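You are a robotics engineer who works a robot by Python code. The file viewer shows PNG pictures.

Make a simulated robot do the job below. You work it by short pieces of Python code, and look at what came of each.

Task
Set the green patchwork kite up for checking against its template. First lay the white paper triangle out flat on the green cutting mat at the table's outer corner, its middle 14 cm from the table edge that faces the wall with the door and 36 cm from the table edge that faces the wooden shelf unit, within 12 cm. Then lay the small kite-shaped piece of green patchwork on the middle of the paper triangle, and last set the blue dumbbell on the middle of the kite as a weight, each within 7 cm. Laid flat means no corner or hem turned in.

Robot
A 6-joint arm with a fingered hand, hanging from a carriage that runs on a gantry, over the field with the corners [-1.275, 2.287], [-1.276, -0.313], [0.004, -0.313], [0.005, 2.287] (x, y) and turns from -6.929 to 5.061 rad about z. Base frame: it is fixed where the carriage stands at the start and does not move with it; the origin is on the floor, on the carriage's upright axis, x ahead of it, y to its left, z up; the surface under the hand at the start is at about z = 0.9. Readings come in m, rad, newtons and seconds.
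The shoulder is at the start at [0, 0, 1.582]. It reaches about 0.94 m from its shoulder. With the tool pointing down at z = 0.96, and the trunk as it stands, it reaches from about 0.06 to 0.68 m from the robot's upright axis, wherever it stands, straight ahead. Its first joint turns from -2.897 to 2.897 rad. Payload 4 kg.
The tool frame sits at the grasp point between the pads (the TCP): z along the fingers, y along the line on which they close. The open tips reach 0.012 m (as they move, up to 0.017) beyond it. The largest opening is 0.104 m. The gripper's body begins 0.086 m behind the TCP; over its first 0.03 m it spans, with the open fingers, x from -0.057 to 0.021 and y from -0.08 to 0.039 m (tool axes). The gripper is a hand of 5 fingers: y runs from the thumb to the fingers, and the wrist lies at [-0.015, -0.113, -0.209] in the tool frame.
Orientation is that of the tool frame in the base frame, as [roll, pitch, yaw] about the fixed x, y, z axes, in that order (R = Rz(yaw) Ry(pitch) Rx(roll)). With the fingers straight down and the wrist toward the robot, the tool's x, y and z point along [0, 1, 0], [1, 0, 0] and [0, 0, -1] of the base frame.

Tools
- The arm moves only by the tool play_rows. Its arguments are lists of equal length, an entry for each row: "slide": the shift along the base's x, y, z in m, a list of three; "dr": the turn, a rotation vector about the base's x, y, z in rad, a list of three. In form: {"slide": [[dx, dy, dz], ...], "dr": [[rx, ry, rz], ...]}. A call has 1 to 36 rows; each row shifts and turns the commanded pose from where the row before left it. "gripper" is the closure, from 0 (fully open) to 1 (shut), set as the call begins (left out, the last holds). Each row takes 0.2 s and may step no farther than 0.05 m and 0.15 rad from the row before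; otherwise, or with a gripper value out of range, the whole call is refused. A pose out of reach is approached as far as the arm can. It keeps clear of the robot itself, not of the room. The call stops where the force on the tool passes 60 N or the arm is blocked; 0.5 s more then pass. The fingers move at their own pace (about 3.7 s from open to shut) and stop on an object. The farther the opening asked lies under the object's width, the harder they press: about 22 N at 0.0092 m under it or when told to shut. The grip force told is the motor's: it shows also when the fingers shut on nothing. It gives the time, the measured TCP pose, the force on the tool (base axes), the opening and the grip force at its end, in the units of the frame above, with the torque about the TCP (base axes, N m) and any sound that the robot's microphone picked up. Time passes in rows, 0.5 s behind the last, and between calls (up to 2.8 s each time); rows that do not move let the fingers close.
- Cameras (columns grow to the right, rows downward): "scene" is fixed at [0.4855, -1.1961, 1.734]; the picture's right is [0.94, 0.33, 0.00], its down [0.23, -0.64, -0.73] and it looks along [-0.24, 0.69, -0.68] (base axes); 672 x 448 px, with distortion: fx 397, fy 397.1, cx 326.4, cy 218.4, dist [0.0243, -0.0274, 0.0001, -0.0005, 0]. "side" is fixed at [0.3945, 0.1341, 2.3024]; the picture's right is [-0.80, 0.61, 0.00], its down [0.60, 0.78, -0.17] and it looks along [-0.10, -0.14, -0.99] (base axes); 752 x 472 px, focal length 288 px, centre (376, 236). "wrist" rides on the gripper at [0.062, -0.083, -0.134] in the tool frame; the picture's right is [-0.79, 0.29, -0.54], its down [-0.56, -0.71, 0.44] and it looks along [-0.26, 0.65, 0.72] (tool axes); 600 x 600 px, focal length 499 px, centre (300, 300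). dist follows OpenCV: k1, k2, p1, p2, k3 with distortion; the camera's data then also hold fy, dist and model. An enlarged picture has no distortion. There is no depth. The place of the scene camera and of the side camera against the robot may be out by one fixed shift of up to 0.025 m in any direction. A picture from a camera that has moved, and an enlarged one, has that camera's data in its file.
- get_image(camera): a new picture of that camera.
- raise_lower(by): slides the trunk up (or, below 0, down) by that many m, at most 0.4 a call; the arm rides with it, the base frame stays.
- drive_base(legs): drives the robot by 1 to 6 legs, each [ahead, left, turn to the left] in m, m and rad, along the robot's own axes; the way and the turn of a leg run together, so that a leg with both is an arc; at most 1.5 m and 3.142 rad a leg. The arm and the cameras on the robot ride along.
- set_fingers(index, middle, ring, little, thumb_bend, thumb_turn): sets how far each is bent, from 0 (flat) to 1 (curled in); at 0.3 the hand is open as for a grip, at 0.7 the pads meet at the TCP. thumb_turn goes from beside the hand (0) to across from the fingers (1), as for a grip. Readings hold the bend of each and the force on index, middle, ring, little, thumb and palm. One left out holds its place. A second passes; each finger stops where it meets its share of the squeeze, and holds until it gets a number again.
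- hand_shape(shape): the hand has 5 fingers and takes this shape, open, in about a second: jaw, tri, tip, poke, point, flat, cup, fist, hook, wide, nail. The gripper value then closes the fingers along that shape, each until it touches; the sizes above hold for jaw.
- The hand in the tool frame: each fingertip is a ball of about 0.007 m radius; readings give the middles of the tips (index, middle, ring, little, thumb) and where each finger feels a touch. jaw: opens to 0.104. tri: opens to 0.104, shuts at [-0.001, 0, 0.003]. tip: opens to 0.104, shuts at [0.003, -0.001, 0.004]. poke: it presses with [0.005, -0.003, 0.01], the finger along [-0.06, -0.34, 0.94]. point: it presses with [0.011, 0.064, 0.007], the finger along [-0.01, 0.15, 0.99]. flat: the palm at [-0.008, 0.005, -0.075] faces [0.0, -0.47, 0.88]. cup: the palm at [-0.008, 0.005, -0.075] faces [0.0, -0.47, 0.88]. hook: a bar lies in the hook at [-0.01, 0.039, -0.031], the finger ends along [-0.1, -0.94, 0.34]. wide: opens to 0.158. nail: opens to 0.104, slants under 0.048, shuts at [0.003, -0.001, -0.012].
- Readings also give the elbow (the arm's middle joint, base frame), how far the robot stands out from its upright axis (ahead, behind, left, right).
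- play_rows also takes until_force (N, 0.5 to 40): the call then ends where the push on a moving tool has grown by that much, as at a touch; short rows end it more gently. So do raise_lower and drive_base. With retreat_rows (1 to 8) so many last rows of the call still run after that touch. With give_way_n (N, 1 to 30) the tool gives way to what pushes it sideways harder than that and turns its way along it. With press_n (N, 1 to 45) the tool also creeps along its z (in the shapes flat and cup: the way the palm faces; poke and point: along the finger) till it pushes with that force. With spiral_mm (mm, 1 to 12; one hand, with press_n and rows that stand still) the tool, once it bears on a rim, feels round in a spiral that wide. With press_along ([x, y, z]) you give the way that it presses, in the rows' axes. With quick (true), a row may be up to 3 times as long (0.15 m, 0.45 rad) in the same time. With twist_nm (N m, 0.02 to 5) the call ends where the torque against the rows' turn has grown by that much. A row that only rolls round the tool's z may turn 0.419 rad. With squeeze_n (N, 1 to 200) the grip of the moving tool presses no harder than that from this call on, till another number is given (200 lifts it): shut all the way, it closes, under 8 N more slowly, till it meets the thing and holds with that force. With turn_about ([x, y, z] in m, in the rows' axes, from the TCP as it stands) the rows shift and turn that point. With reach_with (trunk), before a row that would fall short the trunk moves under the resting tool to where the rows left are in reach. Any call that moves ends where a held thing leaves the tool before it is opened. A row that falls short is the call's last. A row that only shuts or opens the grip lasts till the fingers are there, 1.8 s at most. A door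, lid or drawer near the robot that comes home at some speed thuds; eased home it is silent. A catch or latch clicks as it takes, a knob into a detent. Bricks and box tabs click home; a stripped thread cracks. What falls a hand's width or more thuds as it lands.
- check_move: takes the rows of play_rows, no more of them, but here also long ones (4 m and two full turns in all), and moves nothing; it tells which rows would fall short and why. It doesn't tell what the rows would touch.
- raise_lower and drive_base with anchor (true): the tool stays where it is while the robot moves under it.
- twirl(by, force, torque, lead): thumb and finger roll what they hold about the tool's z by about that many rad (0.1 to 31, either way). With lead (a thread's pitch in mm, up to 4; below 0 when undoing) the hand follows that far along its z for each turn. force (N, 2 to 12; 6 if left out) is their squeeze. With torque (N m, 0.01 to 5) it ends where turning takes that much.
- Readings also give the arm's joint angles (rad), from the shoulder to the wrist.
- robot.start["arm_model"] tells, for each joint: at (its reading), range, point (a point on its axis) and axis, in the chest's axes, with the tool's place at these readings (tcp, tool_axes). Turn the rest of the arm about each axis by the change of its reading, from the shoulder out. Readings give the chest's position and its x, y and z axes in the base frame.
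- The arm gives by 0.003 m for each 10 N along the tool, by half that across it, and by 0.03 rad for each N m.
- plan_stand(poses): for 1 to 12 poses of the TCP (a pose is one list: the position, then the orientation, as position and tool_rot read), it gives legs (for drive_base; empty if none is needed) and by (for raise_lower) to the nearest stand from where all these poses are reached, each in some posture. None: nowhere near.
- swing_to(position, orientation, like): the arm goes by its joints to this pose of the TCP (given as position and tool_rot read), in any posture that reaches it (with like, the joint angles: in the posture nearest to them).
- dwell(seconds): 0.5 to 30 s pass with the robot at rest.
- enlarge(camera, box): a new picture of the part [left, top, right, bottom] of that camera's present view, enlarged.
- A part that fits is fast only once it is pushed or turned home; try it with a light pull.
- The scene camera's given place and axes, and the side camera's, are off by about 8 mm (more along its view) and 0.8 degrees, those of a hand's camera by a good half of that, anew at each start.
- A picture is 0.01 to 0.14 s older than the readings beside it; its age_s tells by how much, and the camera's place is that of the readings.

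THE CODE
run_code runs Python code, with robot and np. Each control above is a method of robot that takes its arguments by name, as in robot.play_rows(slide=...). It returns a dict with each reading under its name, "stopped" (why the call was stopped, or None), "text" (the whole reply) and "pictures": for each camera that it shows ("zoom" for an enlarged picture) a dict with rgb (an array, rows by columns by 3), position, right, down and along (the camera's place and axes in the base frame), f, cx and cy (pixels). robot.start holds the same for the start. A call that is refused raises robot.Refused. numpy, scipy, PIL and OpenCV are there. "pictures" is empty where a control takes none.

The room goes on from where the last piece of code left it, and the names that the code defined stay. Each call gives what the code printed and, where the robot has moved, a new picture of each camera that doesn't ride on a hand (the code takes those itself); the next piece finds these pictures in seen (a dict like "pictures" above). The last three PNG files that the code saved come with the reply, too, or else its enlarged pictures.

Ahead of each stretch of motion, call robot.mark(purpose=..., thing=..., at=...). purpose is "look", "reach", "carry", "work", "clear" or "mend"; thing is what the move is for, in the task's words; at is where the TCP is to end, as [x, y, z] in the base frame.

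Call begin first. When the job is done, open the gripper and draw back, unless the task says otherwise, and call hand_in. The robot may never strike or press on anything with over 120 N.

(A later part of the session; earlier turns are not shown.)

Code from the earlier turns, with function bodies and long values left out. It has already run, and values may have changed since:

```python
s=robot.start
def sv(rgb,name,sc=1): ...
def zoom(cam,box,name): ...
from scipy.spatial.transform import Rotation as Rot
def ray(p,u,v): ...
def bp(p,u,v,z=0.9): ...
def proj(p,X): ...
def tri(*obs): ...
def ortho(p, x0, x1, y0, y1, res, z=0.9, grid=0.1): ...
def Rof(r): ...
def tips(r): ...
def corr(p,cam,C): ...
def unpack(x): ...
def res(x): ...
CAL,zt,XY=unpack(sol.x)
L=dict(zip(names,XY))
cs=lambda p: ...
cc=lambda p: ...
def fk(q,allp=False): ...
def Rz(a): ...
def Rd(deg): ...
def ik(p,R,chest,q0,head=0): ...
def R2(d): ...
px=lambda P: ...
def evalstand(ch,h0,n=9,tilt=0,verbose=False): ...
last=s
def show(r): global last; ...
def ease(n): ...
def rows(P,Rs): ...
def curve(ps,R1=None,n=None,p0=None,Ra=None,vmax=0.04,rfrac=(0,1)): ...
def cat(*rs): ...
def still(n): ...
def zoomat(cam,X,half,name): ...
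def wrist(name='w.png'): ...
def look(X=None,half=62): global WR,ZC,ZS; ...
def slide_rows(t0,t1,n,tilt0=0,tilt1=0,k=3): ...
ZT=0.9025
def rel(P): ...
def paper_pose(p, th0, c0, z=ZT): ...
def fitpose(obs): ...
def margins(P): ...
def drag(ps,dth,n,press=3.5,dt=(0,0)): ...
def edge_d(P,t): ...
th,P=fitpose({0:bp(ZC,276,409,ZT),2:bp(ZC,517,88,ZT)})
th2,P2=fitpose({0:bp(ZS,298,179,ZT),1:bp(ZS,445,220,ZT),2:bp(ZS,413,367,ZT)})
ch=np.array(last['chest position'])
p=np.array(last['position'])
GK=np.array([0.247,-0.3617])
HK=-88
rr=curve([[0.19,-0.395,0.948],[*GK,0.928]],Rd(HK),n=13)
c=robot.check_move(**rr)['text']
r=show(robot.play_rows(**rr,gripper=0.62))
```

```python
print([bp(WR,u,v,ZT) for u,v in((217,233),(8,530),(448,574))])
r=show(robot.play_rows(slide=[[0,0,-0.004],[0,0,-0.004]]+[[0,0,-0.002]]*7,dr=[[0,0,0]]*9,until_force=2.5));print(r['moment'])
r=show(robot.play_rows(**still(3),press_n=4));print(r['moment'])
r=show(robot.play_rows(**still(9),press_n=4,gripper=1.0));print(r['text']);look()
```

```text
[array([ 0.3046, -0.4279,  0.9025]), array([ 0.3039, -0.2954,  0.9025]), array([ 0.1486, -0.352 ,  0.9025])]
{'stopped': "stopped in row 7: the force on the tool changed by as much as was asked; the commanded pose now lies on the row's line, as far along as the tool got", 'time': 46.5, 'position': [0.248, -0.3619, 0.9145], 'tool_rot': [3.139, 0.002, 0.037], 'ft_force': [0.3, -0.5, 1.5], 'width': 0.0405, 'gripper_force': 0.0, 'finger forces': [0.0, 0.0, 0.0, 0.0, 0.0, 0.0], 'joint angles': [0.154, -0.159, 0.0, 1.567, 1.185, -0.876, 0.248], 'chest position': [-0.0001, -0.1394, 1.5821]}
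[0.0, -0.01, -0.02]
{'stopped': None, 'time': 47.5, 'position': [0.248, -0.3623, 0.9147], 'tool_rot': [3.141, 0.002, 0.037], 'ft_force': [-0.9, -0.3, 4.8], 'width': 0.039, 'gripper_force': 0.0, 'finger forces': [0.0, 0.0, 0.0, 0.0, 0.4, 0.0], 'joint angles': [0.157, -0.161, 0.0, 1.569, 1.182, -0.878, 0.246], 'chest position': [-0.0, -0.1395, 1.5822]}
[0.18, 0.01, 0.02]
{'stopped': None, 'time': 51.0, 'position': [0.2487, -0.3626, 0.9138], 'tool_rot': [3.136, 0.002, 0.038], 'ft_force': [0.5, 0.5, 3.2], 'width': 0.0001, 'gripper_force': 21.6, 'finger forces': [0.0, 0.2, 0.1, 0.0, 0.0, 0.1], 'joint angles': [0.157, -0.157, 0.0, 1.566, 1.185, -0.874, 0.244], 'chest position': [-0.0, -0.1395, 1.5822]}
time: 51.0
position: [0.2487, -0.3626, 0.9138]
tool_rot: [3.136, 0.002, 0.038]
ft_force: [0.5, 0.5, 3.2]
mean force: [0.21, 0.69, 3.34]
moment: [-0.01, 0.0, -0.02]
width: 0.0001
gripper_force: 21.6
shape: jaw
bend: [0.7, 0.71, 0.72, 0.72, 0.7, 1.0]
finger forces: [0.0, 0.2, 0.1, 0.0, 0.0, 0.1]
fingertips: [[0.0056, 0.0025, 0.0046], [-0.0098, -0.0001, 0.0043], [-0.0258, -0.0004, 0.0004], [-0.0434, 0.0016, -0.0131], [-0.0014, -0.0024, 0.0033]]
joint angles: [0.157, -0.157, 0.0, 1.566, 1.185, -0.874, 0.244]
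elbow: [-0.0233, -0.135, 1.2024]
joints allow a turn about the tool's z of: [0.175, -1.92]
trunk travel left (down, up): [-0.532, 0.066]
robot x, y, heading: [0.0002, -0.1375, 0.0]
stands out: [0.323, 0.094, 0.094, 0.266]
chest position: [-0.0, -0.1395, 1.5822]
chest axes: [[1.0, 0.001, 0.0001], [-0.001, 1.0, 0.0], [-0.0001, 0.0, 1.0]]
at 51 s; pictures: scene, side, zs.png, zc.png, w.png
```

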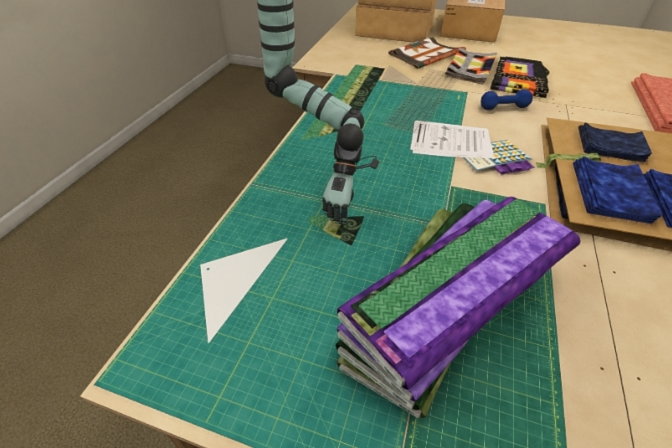

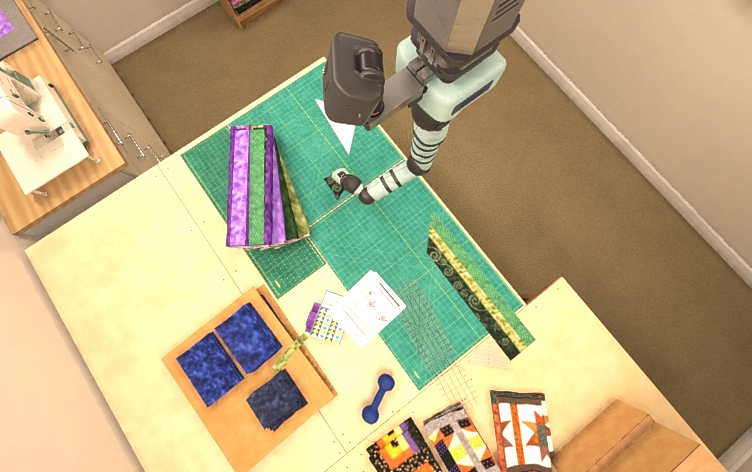

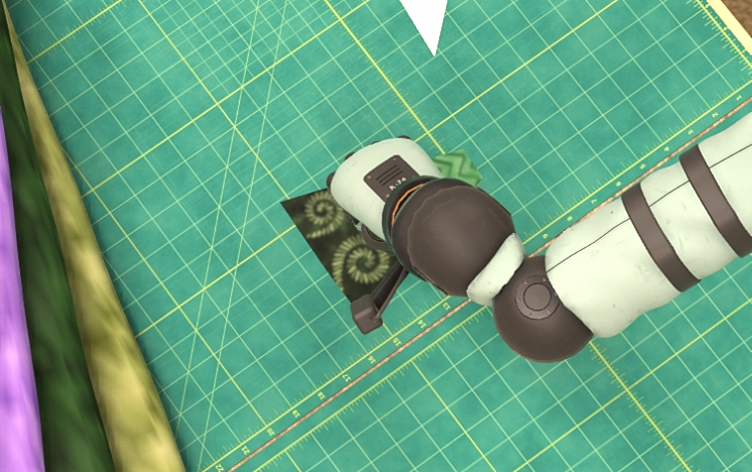

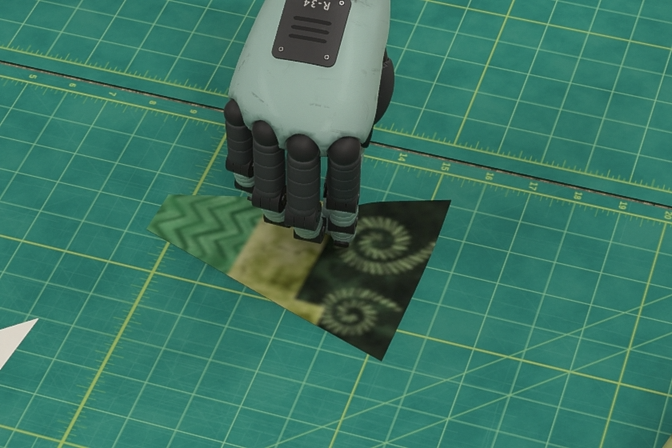

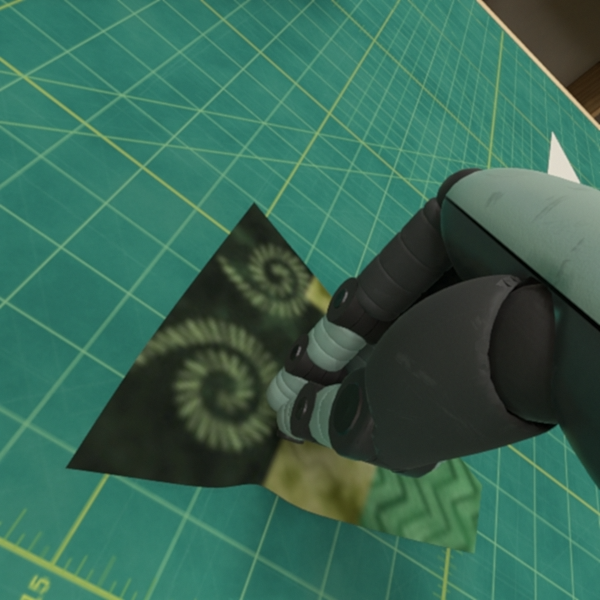

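```python
KP=[bp(WR,u,v,ZT) for u,v in((66,467),(254,202),(475,552))];print(KP, [bp(ZC,u,v,ZT) for u,v in((451,200),(382,360),(147,228),(169,194))])
robot.mark(purpose='carry',thing='green patchwork kite',at=[0.045,-0.63,0.915])
r=show(robot.play_rows(slide=[[0,0,0.004],[0,0,0.007],[0,0,0.008],[0,0,0.008]],dr=[[0,0,0]]*4));look()
```

```text
[array([ 0.3022, -0.3133,  0.9025]), array([ 0.3006, -0.4439,  0.9025]), array([ 0.151 , -0.3605,  0.9025])] [array([ 0.2981, -0.3097,  0.9025]), array([ 0.2963, -0.4388,  0.9025]), array([ 0.1459, -0.3861,  0.9025]), array([ 0.1476, -0.3563,  0.9025])]
{'stopped': None, 'time': 52.6, 'position': [0.2483, -0.3615, 0.9403], 'tool_rot': [3.138, 0.002, 0.038], 'ft_force': [0.4, -0.8, -0.1], 'width': 0.0001, 'gripper_force': 3.3, 'finger forces': [0.1, 0.0, 0.0, 0.1, 0.1, 0.0], 'joint angles': [0.141, -0.155, 0.0, 1.66, 1.309, -0.906, 0.105], 'chest position': [-0.0001, -0.1394, 1.5822]}
at 53 s; pictures: scene, side, zs.png, zc.png, w.png
```

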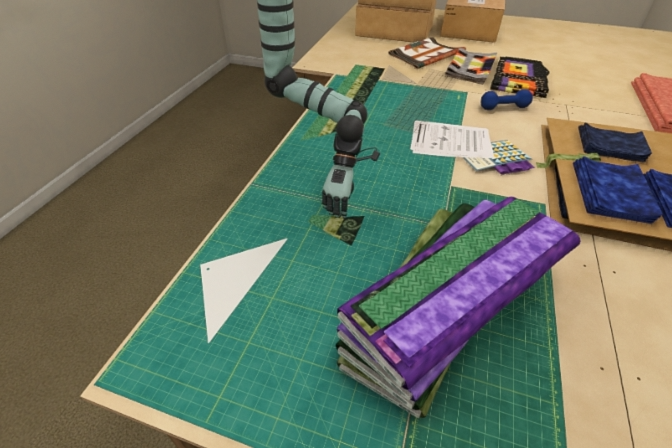

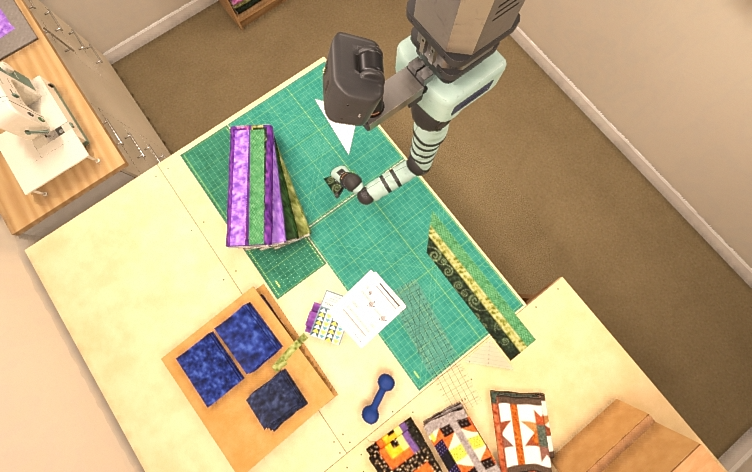

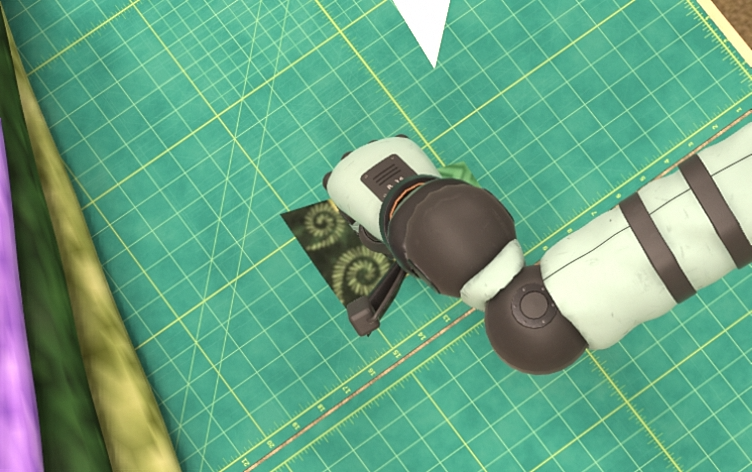

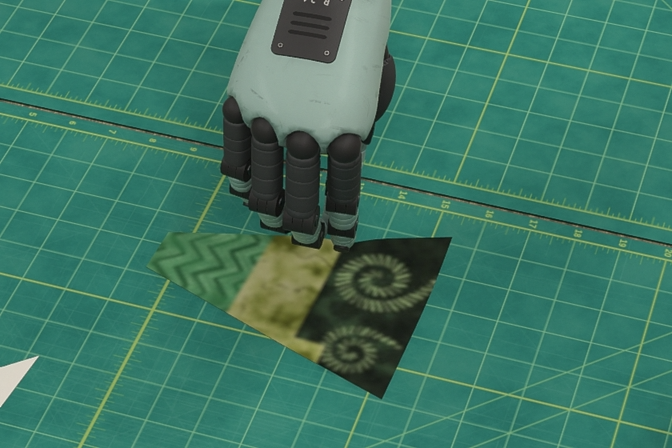

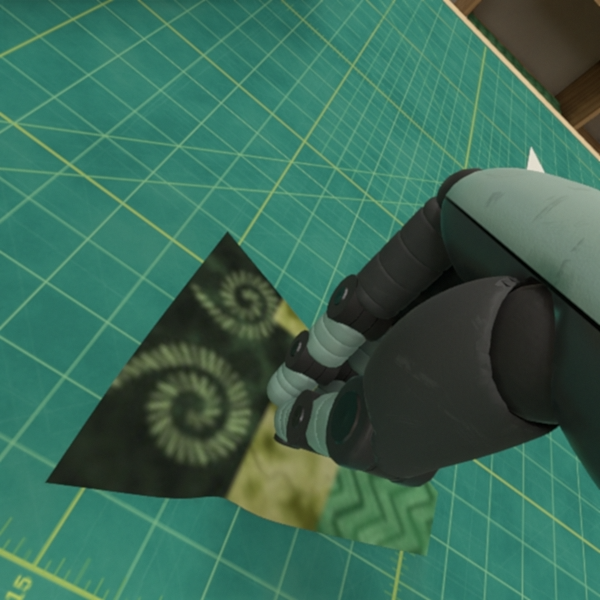

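```python
def wzoom(box,name='wz.png'):
    p=robot.enlarge(camera='wrist',box=box)['pictures']['zoom'];sv(p['rgb'],name,1.5)
    M=Rof(last)@Rof(s).T
    return corr(p,'w',{'w':(M@CAL['wrist'][0],M@CAL['wrist'][1])})
WZ=wzoom([30,200,450,600])
Z=zoomat('scene',[0.23,-0.375,0.903],36,'zc.png')
o=np.hstack([ortho(WR,0.12,0.33,-0.47,-0.28,0.0004,ZT,0.05),ortho(Z,0.12,0.33,-0.47,-0.28,0.0004,ZT,0.05)]);sv(o,'o1.png')
print(last['text'])
```

```text
time: 52.6
position: [0.2483, -0.3615, 0.9403]
tool_rot: [3.138, 0.002, 0.038]
ft_force: [0.4, -0.8, -0.1]
moment: [-0.02, -0.05, 0.01]
width: 0.0001
gripper_force: 3.3
shape: jaw
bend: [0.7, 0.71, 0.71, 0.71, 0.7, 1.0]
finger forces: [0.1, 0.0, 0.0, 0.1, 0.1, 0.0]
fingertips: [[0.0057, 0.0052, 0.0039], [-0.0105, 0.0042, 0.0034], [-0.0264, 0.0046, -0.0004], [-0.0451, 0.0049, -0.0126], [-0.0014, -0.0051, 0.0032]]
joint angles: [0.141, -0.155, 0.0, 1.66, 1.309, -0.906, 0.105]
elbow: [-0.0232, -0.1378, 1.2039]
joints allow a turn about the tool's z of: [0.0, -1.745]
trunk travel left (down, up): [-0.532, 0.066]
robot x, y, heading: [0.0002, -0.1375, 0.0]
stands out: [0.322, 0.094, 0.094, 0.268]
chest position: [-0.0001, -0.1394, 1.5822]
chest axes: [[1.0, 0.001, 0.0], [-0.001, 1.0, 0.0], [0.0, 0.0, 1.0]]
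at 53 s; pictures: wz.png, zc.png, o1.png
```

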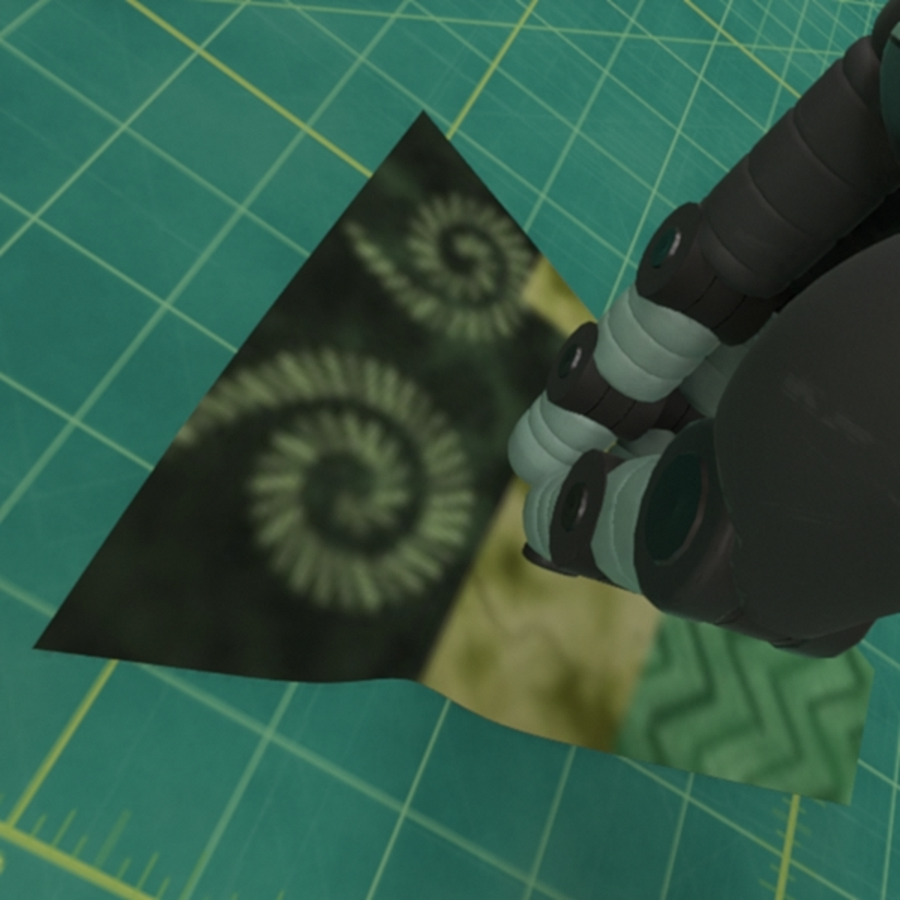

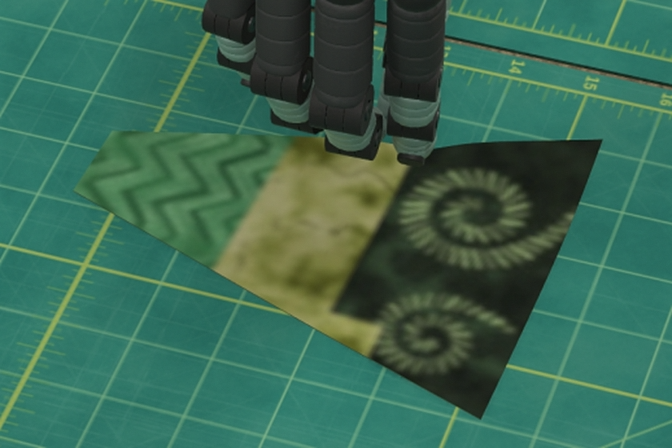

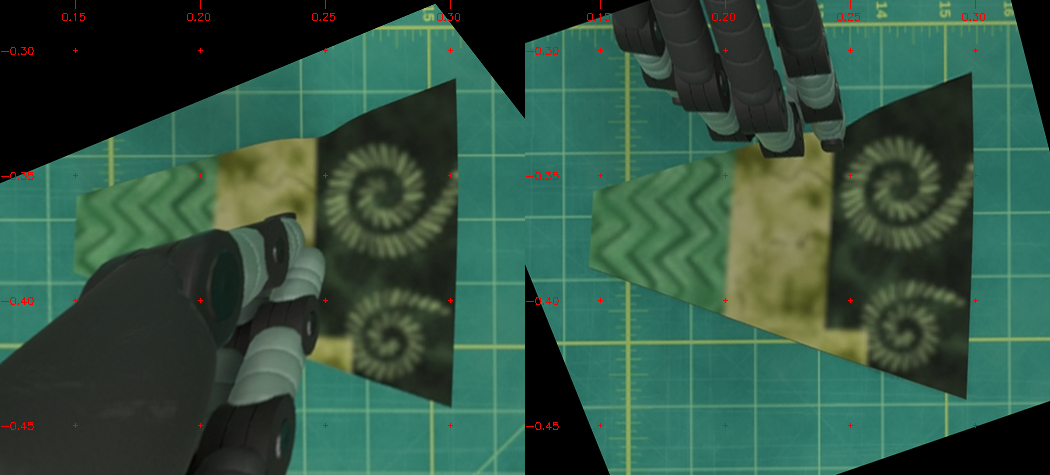

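```python
GK=np.array([0.267,-0.3765])
robot.mark(purpose='mend',thing='green patchwork kite',at=[*GK.tolist(),0.913])
Rk=Rd(-90)@Rot.from_rotvec([0.006,0,0]).as_matrix()
rr=curve([[*GK,0.919]],Rk,n=9)
r=show(robot.play_rows(**rr,gripper=0.42));print(r['moment'],r['fingertips'])
r=show(robot.play_rows(**still(7),press_n=9));print(r['text']);look()
```

```text
{'stopped': None, 'time': 54.8, 'position': [0.2656, -0.3769, 0.9183], 'tool_rot': [-3.132, -0.001, 0.004], 'ft_force': [-0.3, -0.7, 0.2], 'width': 0.0604, 'gripper_force': 0.0, 'finger forces': [0.0, 0.0, 0.1, 0.0, 0.0, 0.0], 'joint angles': [0.206, -0.089, 0.0, 1.52, 1.189, -0.894, 0.22], 'chest position': [-0.0001, -0.1394, 1.5822]}
[0.0, 0.01, -0.01] [[0.0093, 0.0377, 0.0039], [-0.0095, 0.037, 0.0041], [-0.0289, 0.0383, 0.0002], [-0.0506, 0.0379, -0.0117], [0.0002, -0.038, 0.0032]]
{'stopped': None, 'time': 56.4, 'position': [0.2666, -0.3787, 0.9135], 'tool_rot': [3.141, -0.003, 0.002], 'ft_force': [-1.9, 0.9, 8.7], 'width': 0.0591, 'gripper_force': 0.0, 'finger forces': [0.0, 0.0, 0.1, 0.1, 0.0, 0.0], 'joint angles': [0.202, -0.087, 0.0, 1.497, 1.171, -0.874, 0.25], 'chest position': [-0.0001, -0.1395, 1.5822]}
time: 56.4
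position: [0.2666, -0.3787, 0.9135]
tool_rot: [3.141, -0.003, 0.002]
ft_force: [-1.9, 0.9, 8.7]
mean force: [-1.41, 0.81, 6.69]
moment: [-0.26, 0.07, -0.05]
width: 0.0591
gripper_force: 0.0
shape: jaw
bend: [0.47, 0.48, 0.47, 0.47, 0.47, 1.0]
finger forces: [0.0, 0.0, 0.1, 0.1, 0.0, 0.0]
fingertips: [[0.0088, 0.0358, 0.0042], [-0.0101, 0.0365, 0.0026], [-0.0289, 0.0383, 0.0002], [-0.0506, 0.0379, -0.0117], [0.0002, -0.038, 0.0032]]
joint angles: [0.202, -0.087, 0.0, 1.497, 1.171, -0.874, 0.25]
elbow: [0.0029, -0.142, 1.2029]
joints allow a turn about the tool's z of: [0.349, -2.094]
trunk travel left (down, up): [-0.532, 0.066]
robot x, y, heading: [0.0002, -0.1375, 0.0]
stands out: [0.345, 0.094, 0.094, 0.308]
chest position: [-0.0001, -0.1395, 1.5822]
chest axes: [[1.0, 0.001, 0.0], [-0.001, 1.0, -0.0001], [0.0, 0.0001, 1.0]]
at 56 s; pictures: scene, side, zs.png, zc.png, w.png
```

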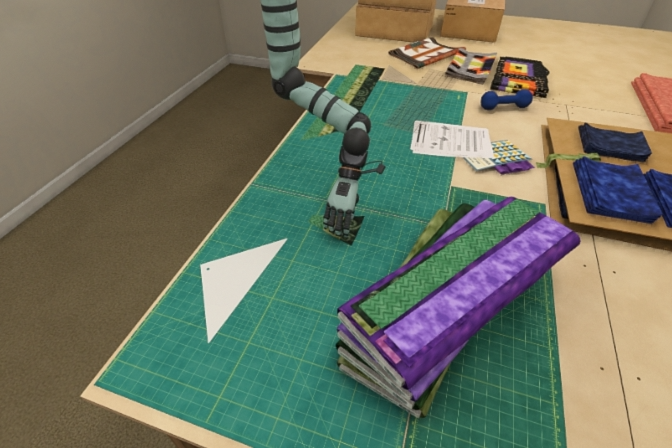

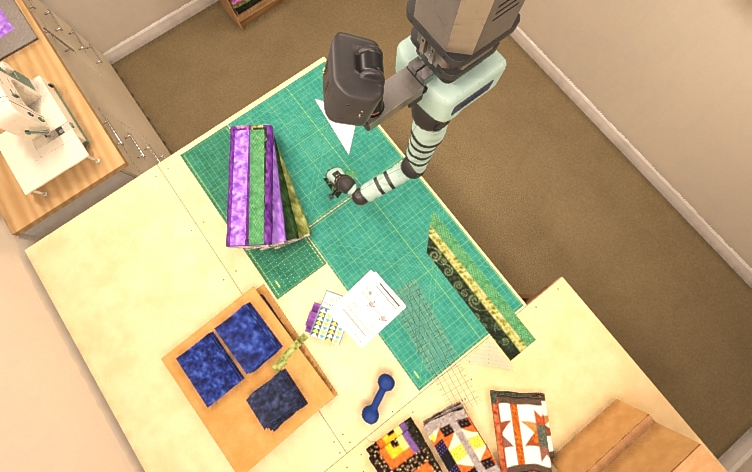

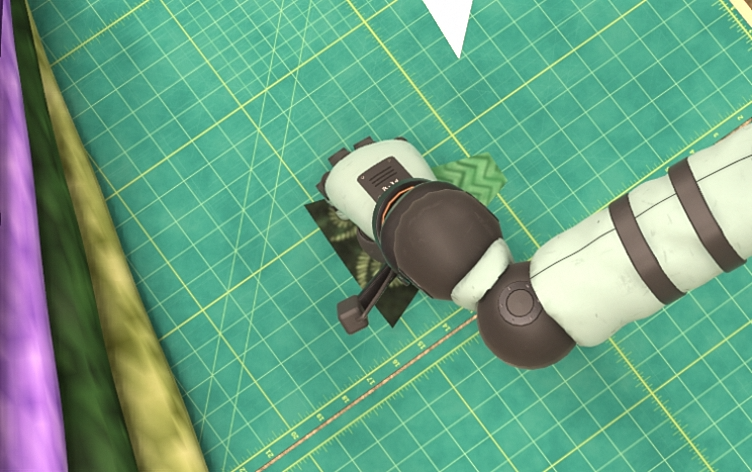

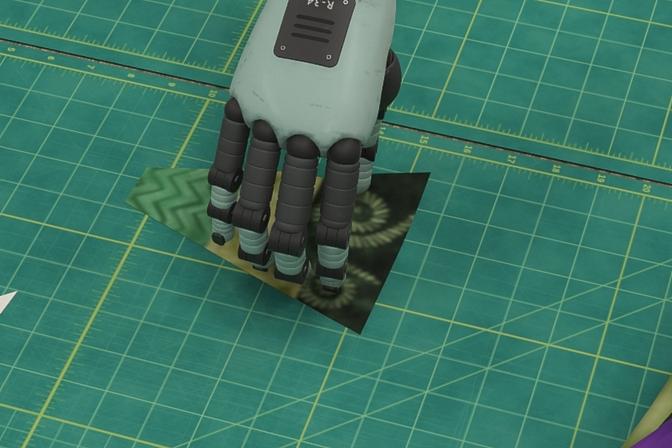

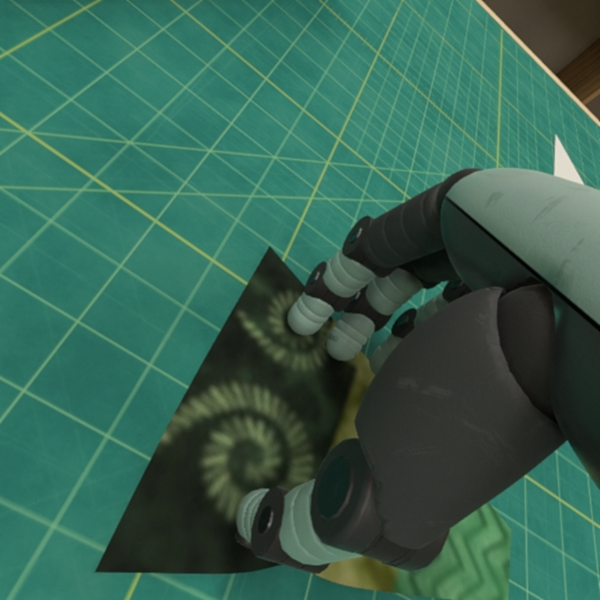

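```python
r=show(robot.play_rows(slide=[[0,0,0]]*2,dr=[[-0.012,0,0],[0,0,0]],press_n=9));print(r['moment'],r['fingertips'])
if abs(r['moment'][0])<0.14:
    r=show(robot.play_rows(**still(3),press_n=9,gripper=0.65));print(r['moment'],r['fingertips'])
look(None,45)
```

```text
{'stopped': None, 'time': 57.3, 'position': [0.2671, -0.3786, 0.9139], 'tool_rot': [3.141, -0.004, -0.002], 'ft_force': [-0.9, 0.7, 10.0], 'width': 0.0616, 'gripper_force': 7.4, 'finger forces': [0.0, 0.1, 0.0, 0.0, 0.0, 0.0], 'joint angles': [0.202, -0.087, 0.0, 1.499, 1.175, -0.876, 0.251], 'chest position': [-0.0, -0.1396, 1.5822]}
[-0.17, 0.07, -0.04] [[0.0086, 0.0373, 0.0038], [-0.0104, 0.037, 0.0047], [-0.0292, 0.037, 0.0001], [-0.051, 0.0374, -0.0124], [0.0002, -0.038, 0.0032]]
at 57 s; pictures: scene, side, zs.png, zc.png, w.png
```

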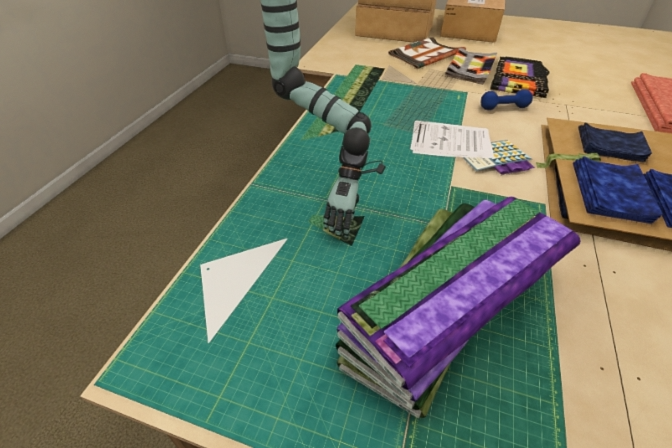

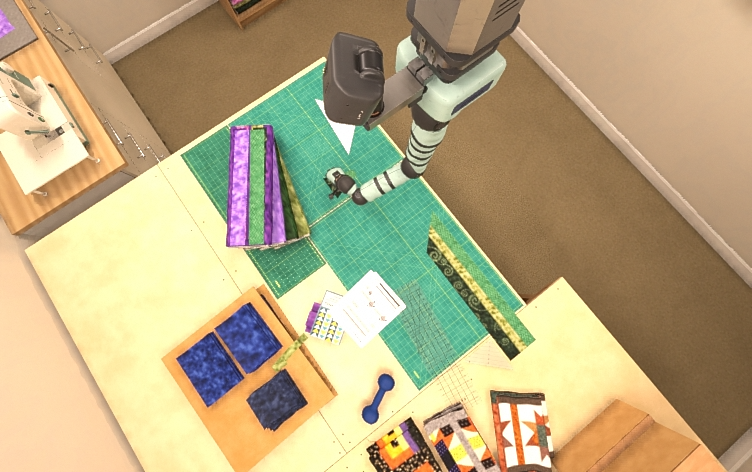

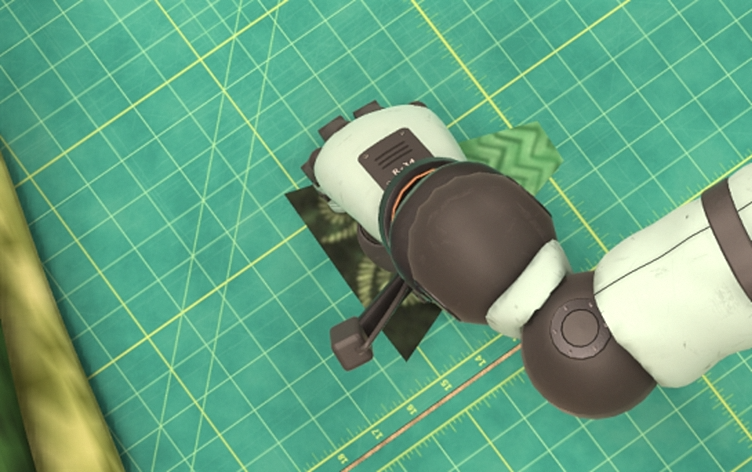

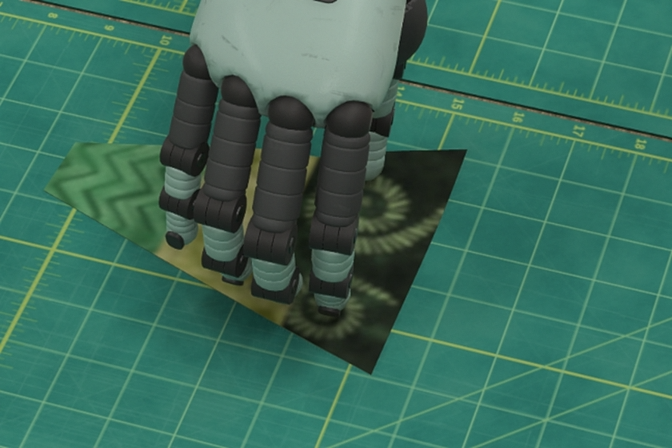

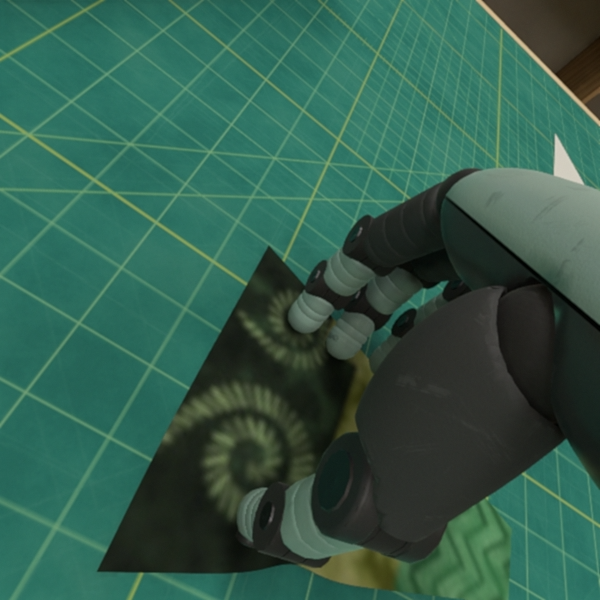

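```python
r=show(robot.play_rows(slide=[[0,0,0]]*3,dr=[[-0.013,0,0],[0,0,0],[0,0,0]],press_n=9,gripper=0.66));print(r['moment'],r['fingertips'])
look(None,45)
```

```text
{'stopped': 'stopped in row 3: the held thing left the tool; the commanded pose is now the measured one', 'time': 58.5, 'position': [0.2674, -0.3799, 0.914], 'tool_rot': [3.127, -0.009, -0.002], 'ft_force': [0.0, -2.2, 6.2], 'width': 0.0303, 'gripper_force': 0.0, 'finger forces': [0.0, 0.1, 0.0, 0.0, 0.0, 0.0], 'joint angles': [0.195, -0.089, 0.0, 1.492, 1.175, -0.86, 0.264], 'chest position': [-0.0, -0.1397, 1.5822]}
[0.02, 0.04, -0.06] [[0.008, 0.0251, 0.0039], [-0.0102, 0.0235, 0.0043], [-0.0277, 0.0249, 0.0006], [-0.0481, 0.0253, -0.0114], [-0.0004, -0.0196, 0.0023]]
at 59 s; pictures: scene, side, zs.png, zc.png, w.png
```

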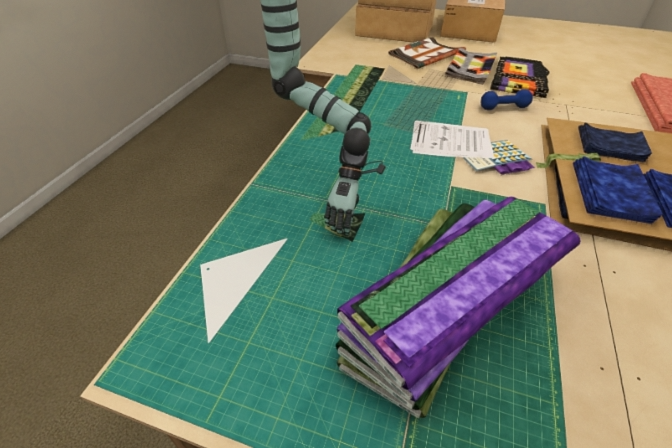

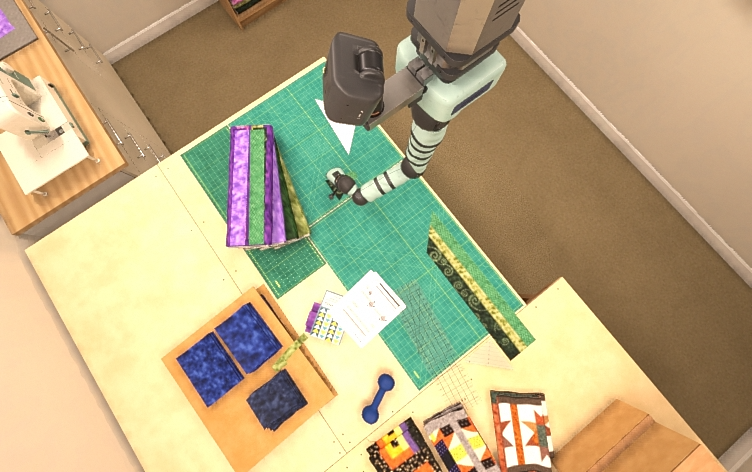

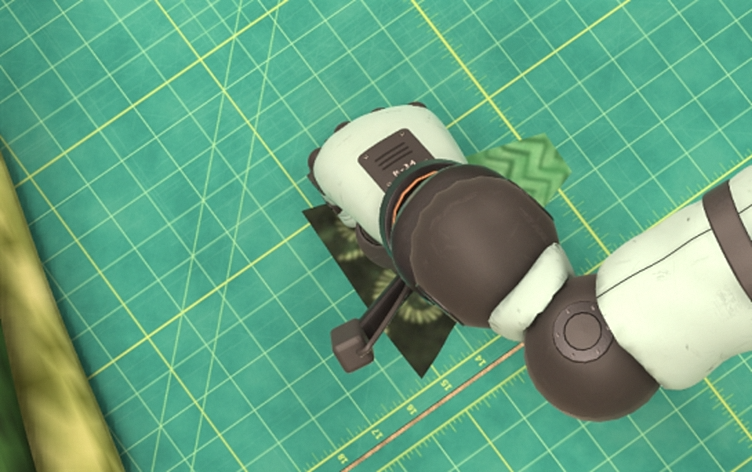

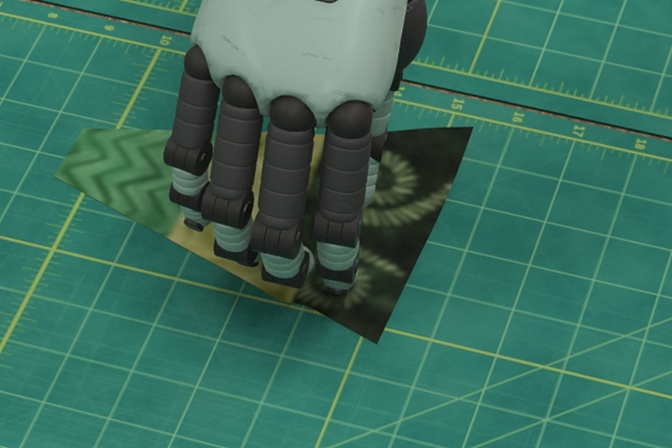

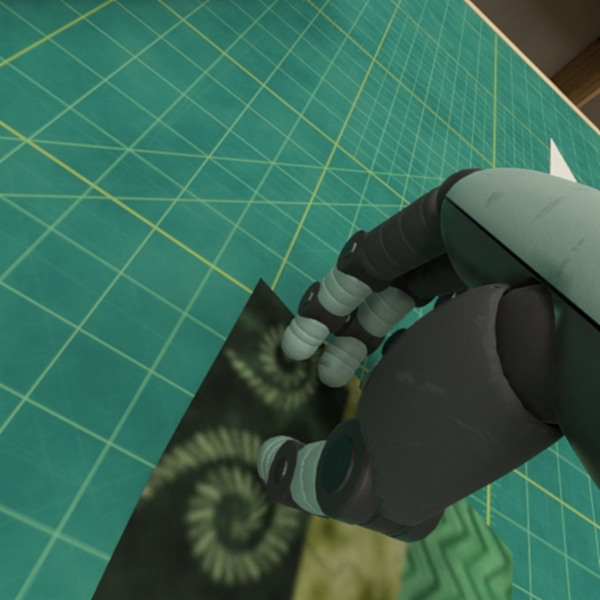

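```python
WZ=wzoom([80,260,420,600])
Z=zoomat('scene',[0.23,-0.375,0.903],36,'zc.png')
o=np.hstack([ortho(WR,0.12,0.33,-0.47,-0.28,0.0004,ZT,0.05),ortho(Z,0.12,0.33,-0.47,-0.28,0.0004,ZT,0.05),ortho(ZS,0.12,0.33,-0.47,-0.28,0.0004,ZT,0.05)]);sv(o,'o1.png')
print(last['text'])
```

```text
time: 58.5
position: [0.2674, -0.3799, 0.914]
tool_rot: [3.127, -0.009, -0.002]
ft_force: [0.0, -2.2, 6.2]
mean force: [0.05, -1.45, 3.83]
moment: [0.02, 0.04, -0.06]
width: 0.0303
gripper_force: 0.0
shape: jaw
bend: [0.56, 0.57, 0.57, 0.57, 0.59, 1.0]
finger forces: [0.0, 0.1, 0.0, 0.0, 0.0, 0.0]
fingertips: [[0.008, 0.0251, 0.0039], [-0.0102, 0.0235, 0.0043], [-0.0277, 0.0249, 0.0006], [-0.0481, 0.0253, -0.0114], [-0.0004, -0.0196, 0.0023]]
joint angles: [0.195, -0.089, 0.0, 1.492, 1.175, -0.86, 0.264]
elbow: [0.0029, -0.142, 1.2029]
joints allow a turn about the tool's z of: [0.175, -2.094]
trunk travel left (down, up): [-0.532, 0.066]
robot x, y, heading: [0.0002, -0.1376, 0.0]
stands out: [0.346, 0.094, 0.094, 0.3]
chest position: [-0.0, -0.1397, 1.5822]
chest axes: [[1.0, 0.001, 0.0001], [-0.001, 1.0, -0.0003], [-0.0001, 0.0003, 1.0]]
stopped in row 3: the held thing left the tool; the commanded pose is now the measured one
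at 59 s; pictures: wz.png, zc.png, o1.png
```

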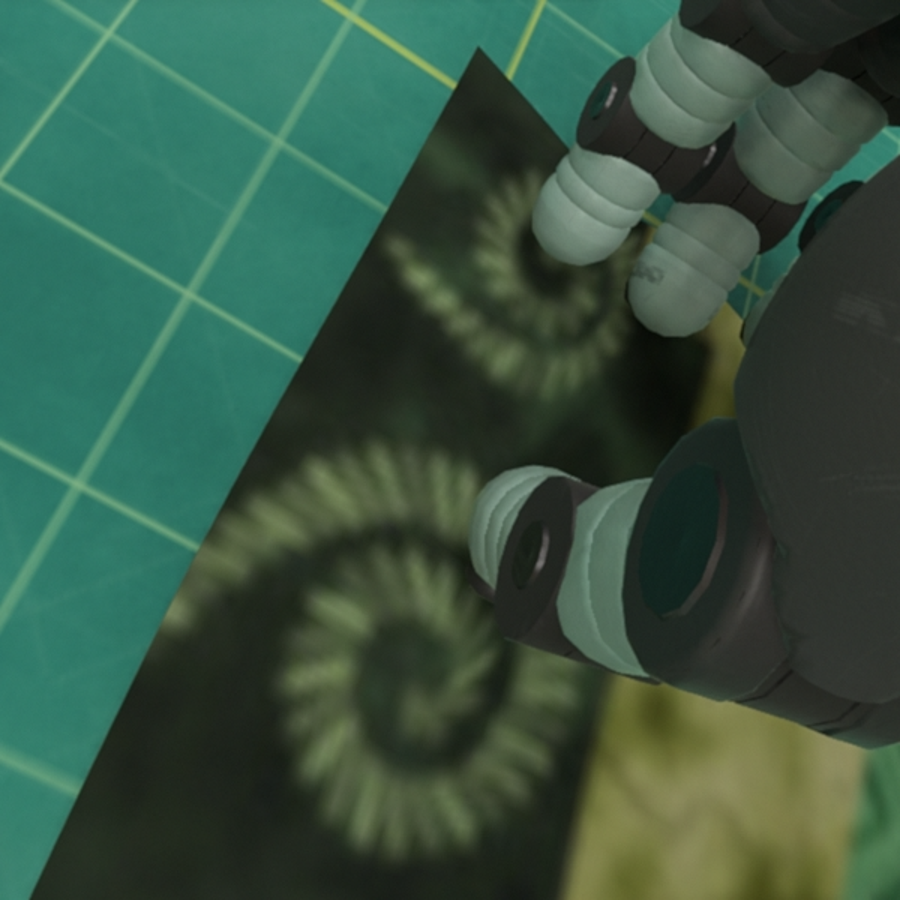

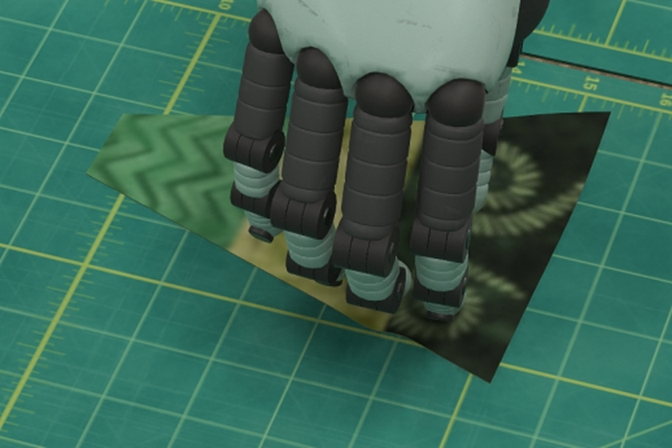

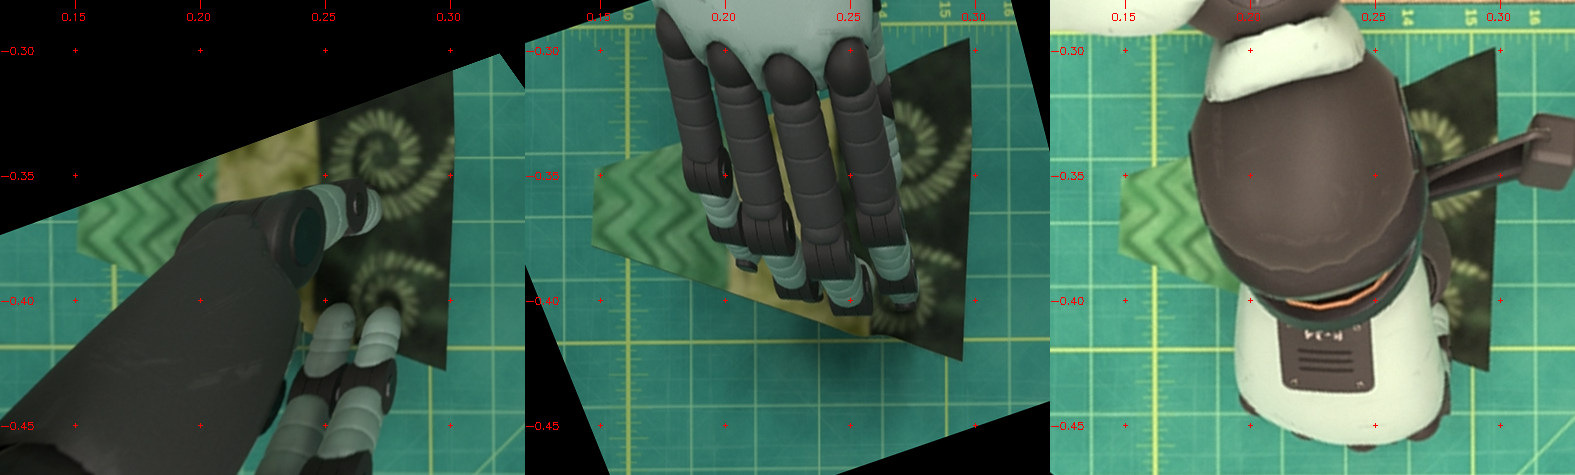

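```python
r=show(robot.play_rows(**still(4),press_n=16));print(r['moment'],r['fingertips'])
r=show(robot.play_rows(**still(6),gripper=1.0));print(r['text'])
look(None,45)
```

```text
{'stopped': None, 'time': 59.6, 'position': [0.2693, -0.3788, 0.9132], 'tool_rot': [3.13, -0.009, -0.004], 'ft_force': [-1.5, -1.8, 15.3], 'width': 0.037, 'gripper_force': 0.1, 'finger forces': [0.0, 0.1, 0.0, 0.0, 0.2, 0.1], 'joint angles': [0.201, -0.087, 0.0, 1.492, 1.168, -0.864, 0.265], 'chest position': [0.0001, -0.1399, 1.5822]}
[0.27, 0.04, -0.02] [[0.008, 0.0251, 0.0039], [-0.0101, 0.0252, 0.004], [-0.0277, 0.0249, 0.0006], [-0.0481, 0.0253, -0.0114], [-0.001, -0.0248, 0.0015]]
{'stopped': 'stopped in row 3: the held thing left the tool; the commanded pose is now the measured one', 'time': 62.5, 'position': [0.2702, -0.3793, 0.9145], 'tool_rot': [3.126, -0.013, -0.002], 'ft_force': [0.1, 1.4, 9.1], 'width': 0.0, 'gripper_force': 1.6, 'finger forces': [0.0, 0.1, 0.0, 0.0, 0.1, 0.0], 'joint angles': [0.195, -0.087, 0.0, 1.494, 1.171, -0.86, 0.265], 'chest position': [0.0001, -0.1394, 1.5821]}
time: 62.5
position: [0.2702, -0.3793, 0.9145]
tool_rot: [3.126, -0.013, -0.002]
ft_force: [0.1, 1.4, 9.1]
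mean force: [-0.79, 0.28, 14.53]
moment: [0.09, 0.03, 0.0]
width: 0.0
gripper_force: 1.6
shape: jaw
bend: [0.7, 0.71, 0.72, 0.72, 0.7, 1.0]
finger forces: [0.0, 0.1, 0.0, 0.0, 0.1, 0.0]
fingertips: [[0.0057, 0.004, 0.0043], [-0.01, 0.0001, 0.0039], [-0.026, 0.0006, -0.0001], [-0.043, 0.0012, -0.0121], [-0.0001, -0.0051, 0.0046]]
joint angles: [0.195, -0.087, 0.0, 1.494, 1.171, -0.86, 0.265]
elbow: [0.0053, -0.1389, 1.2035]
joints allow a turn about the tool's z of: [0.349, -2.094]
trunk travel left (down, up): [-0.532, 0.066]
robot x, y, heading: [0.0002, -0.1375, 0.0]
stands out: [0.347, 0.094, 0.094, 0.281]
chest position: [0.0001, -0.1394, 1.5821]
chest axes: [[1.0, 0.001, 0.0002], [-0.001, 1.0, 0.0], [-0.0002, 0.0, 1.0]]
stopped in row 3: the held thing left the tool; the commanded pose is now the measured one
at 62 s; pictures: scene, side, zs.png, zc.png, w.png
```

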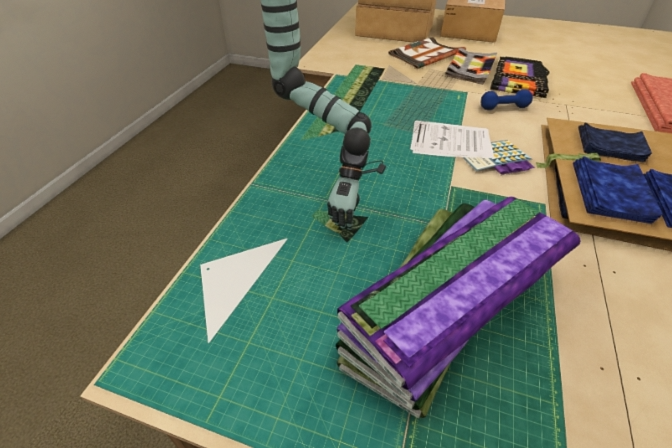

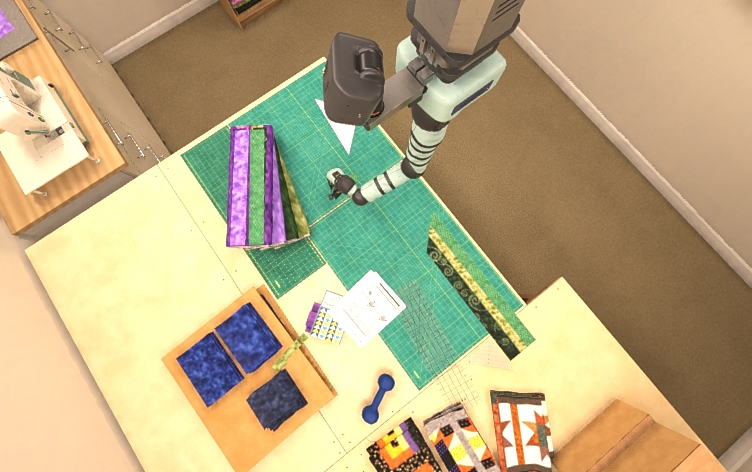

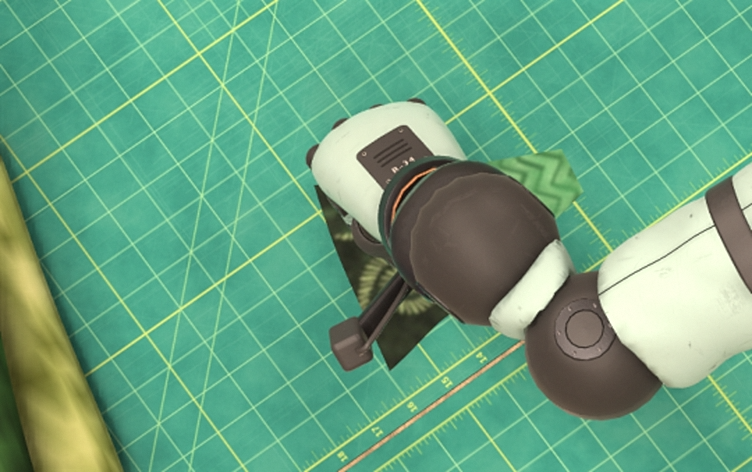

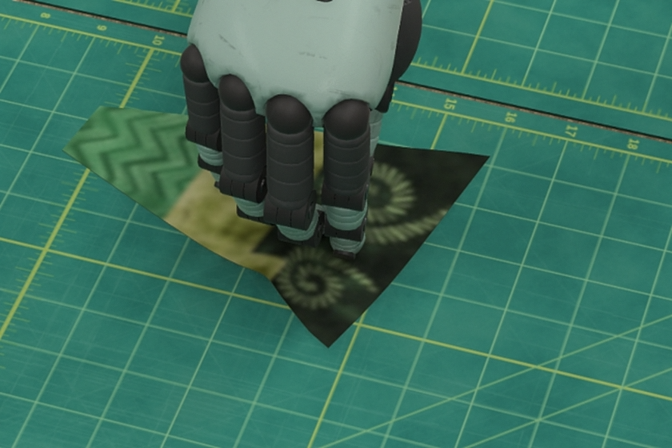

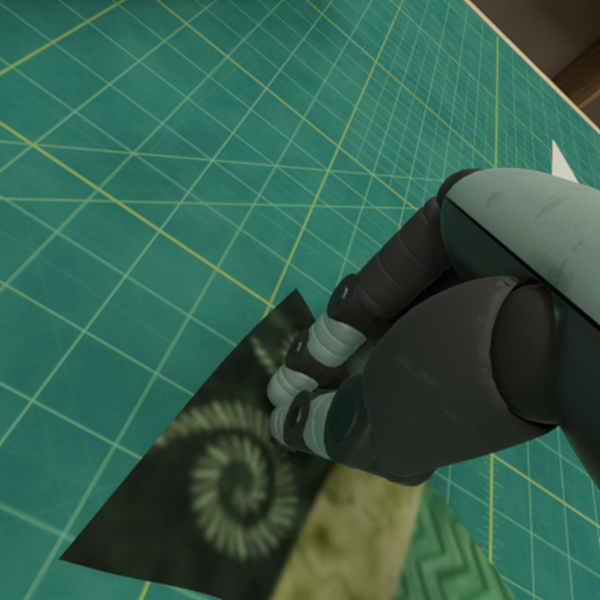

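```python
r=show(robot.play_rows(slide=[[0,0,0.003],[0,0,0.005],[0,0,0.006]],dr=[[0,0,0]]*3,gripper=1.0));print(r['fingertips'])
WR=wrist();ZS=zoomat('side',[0.23,-0.375,0.903],45,'zs.png')
WZ=wzoom([40,200,440,600])
Z=zoomat('scene',[0.23,-0.375,0.903],36,'zc.png')
o=np.hstack([ortho(p,0.12,0.33,-0.47,-0.28,0.0004,ZT,0.05) for p in (WR,Z,ZS)]);sv(o,'o1.png')
```

```text
{'stopped': None, 'time': 63.6, 'position': [0.2686, -0.3797, 0.9257], 'tool_rot': [3.126, -0.011, 0.0], 'ft_force': [0.6, 0.0, 0.4], 'width': 0.0, 'gripper_force': 10.9, 'finger forces': [0.0, 0.0, 0.1, 0.0, 0.0, 0.0], 'joint angles': [0.188, -0.089, 0.0, 1.538, 1.223, -0.876, 0.206], 'chest position': [-0.0001, -0.1394, 1.5821]}
[[0.0053, 0.0057, 0.0041], [-0.0095, 0.0035, 0.0031], [-0.0261, 0.003, 0.001], [-0.0444, 0.004, -0.0119], [-0.0006, -0.004, 0.0025]]
at 64 s; pictures: scene, side, wz.png, zc.png, o1.png
```

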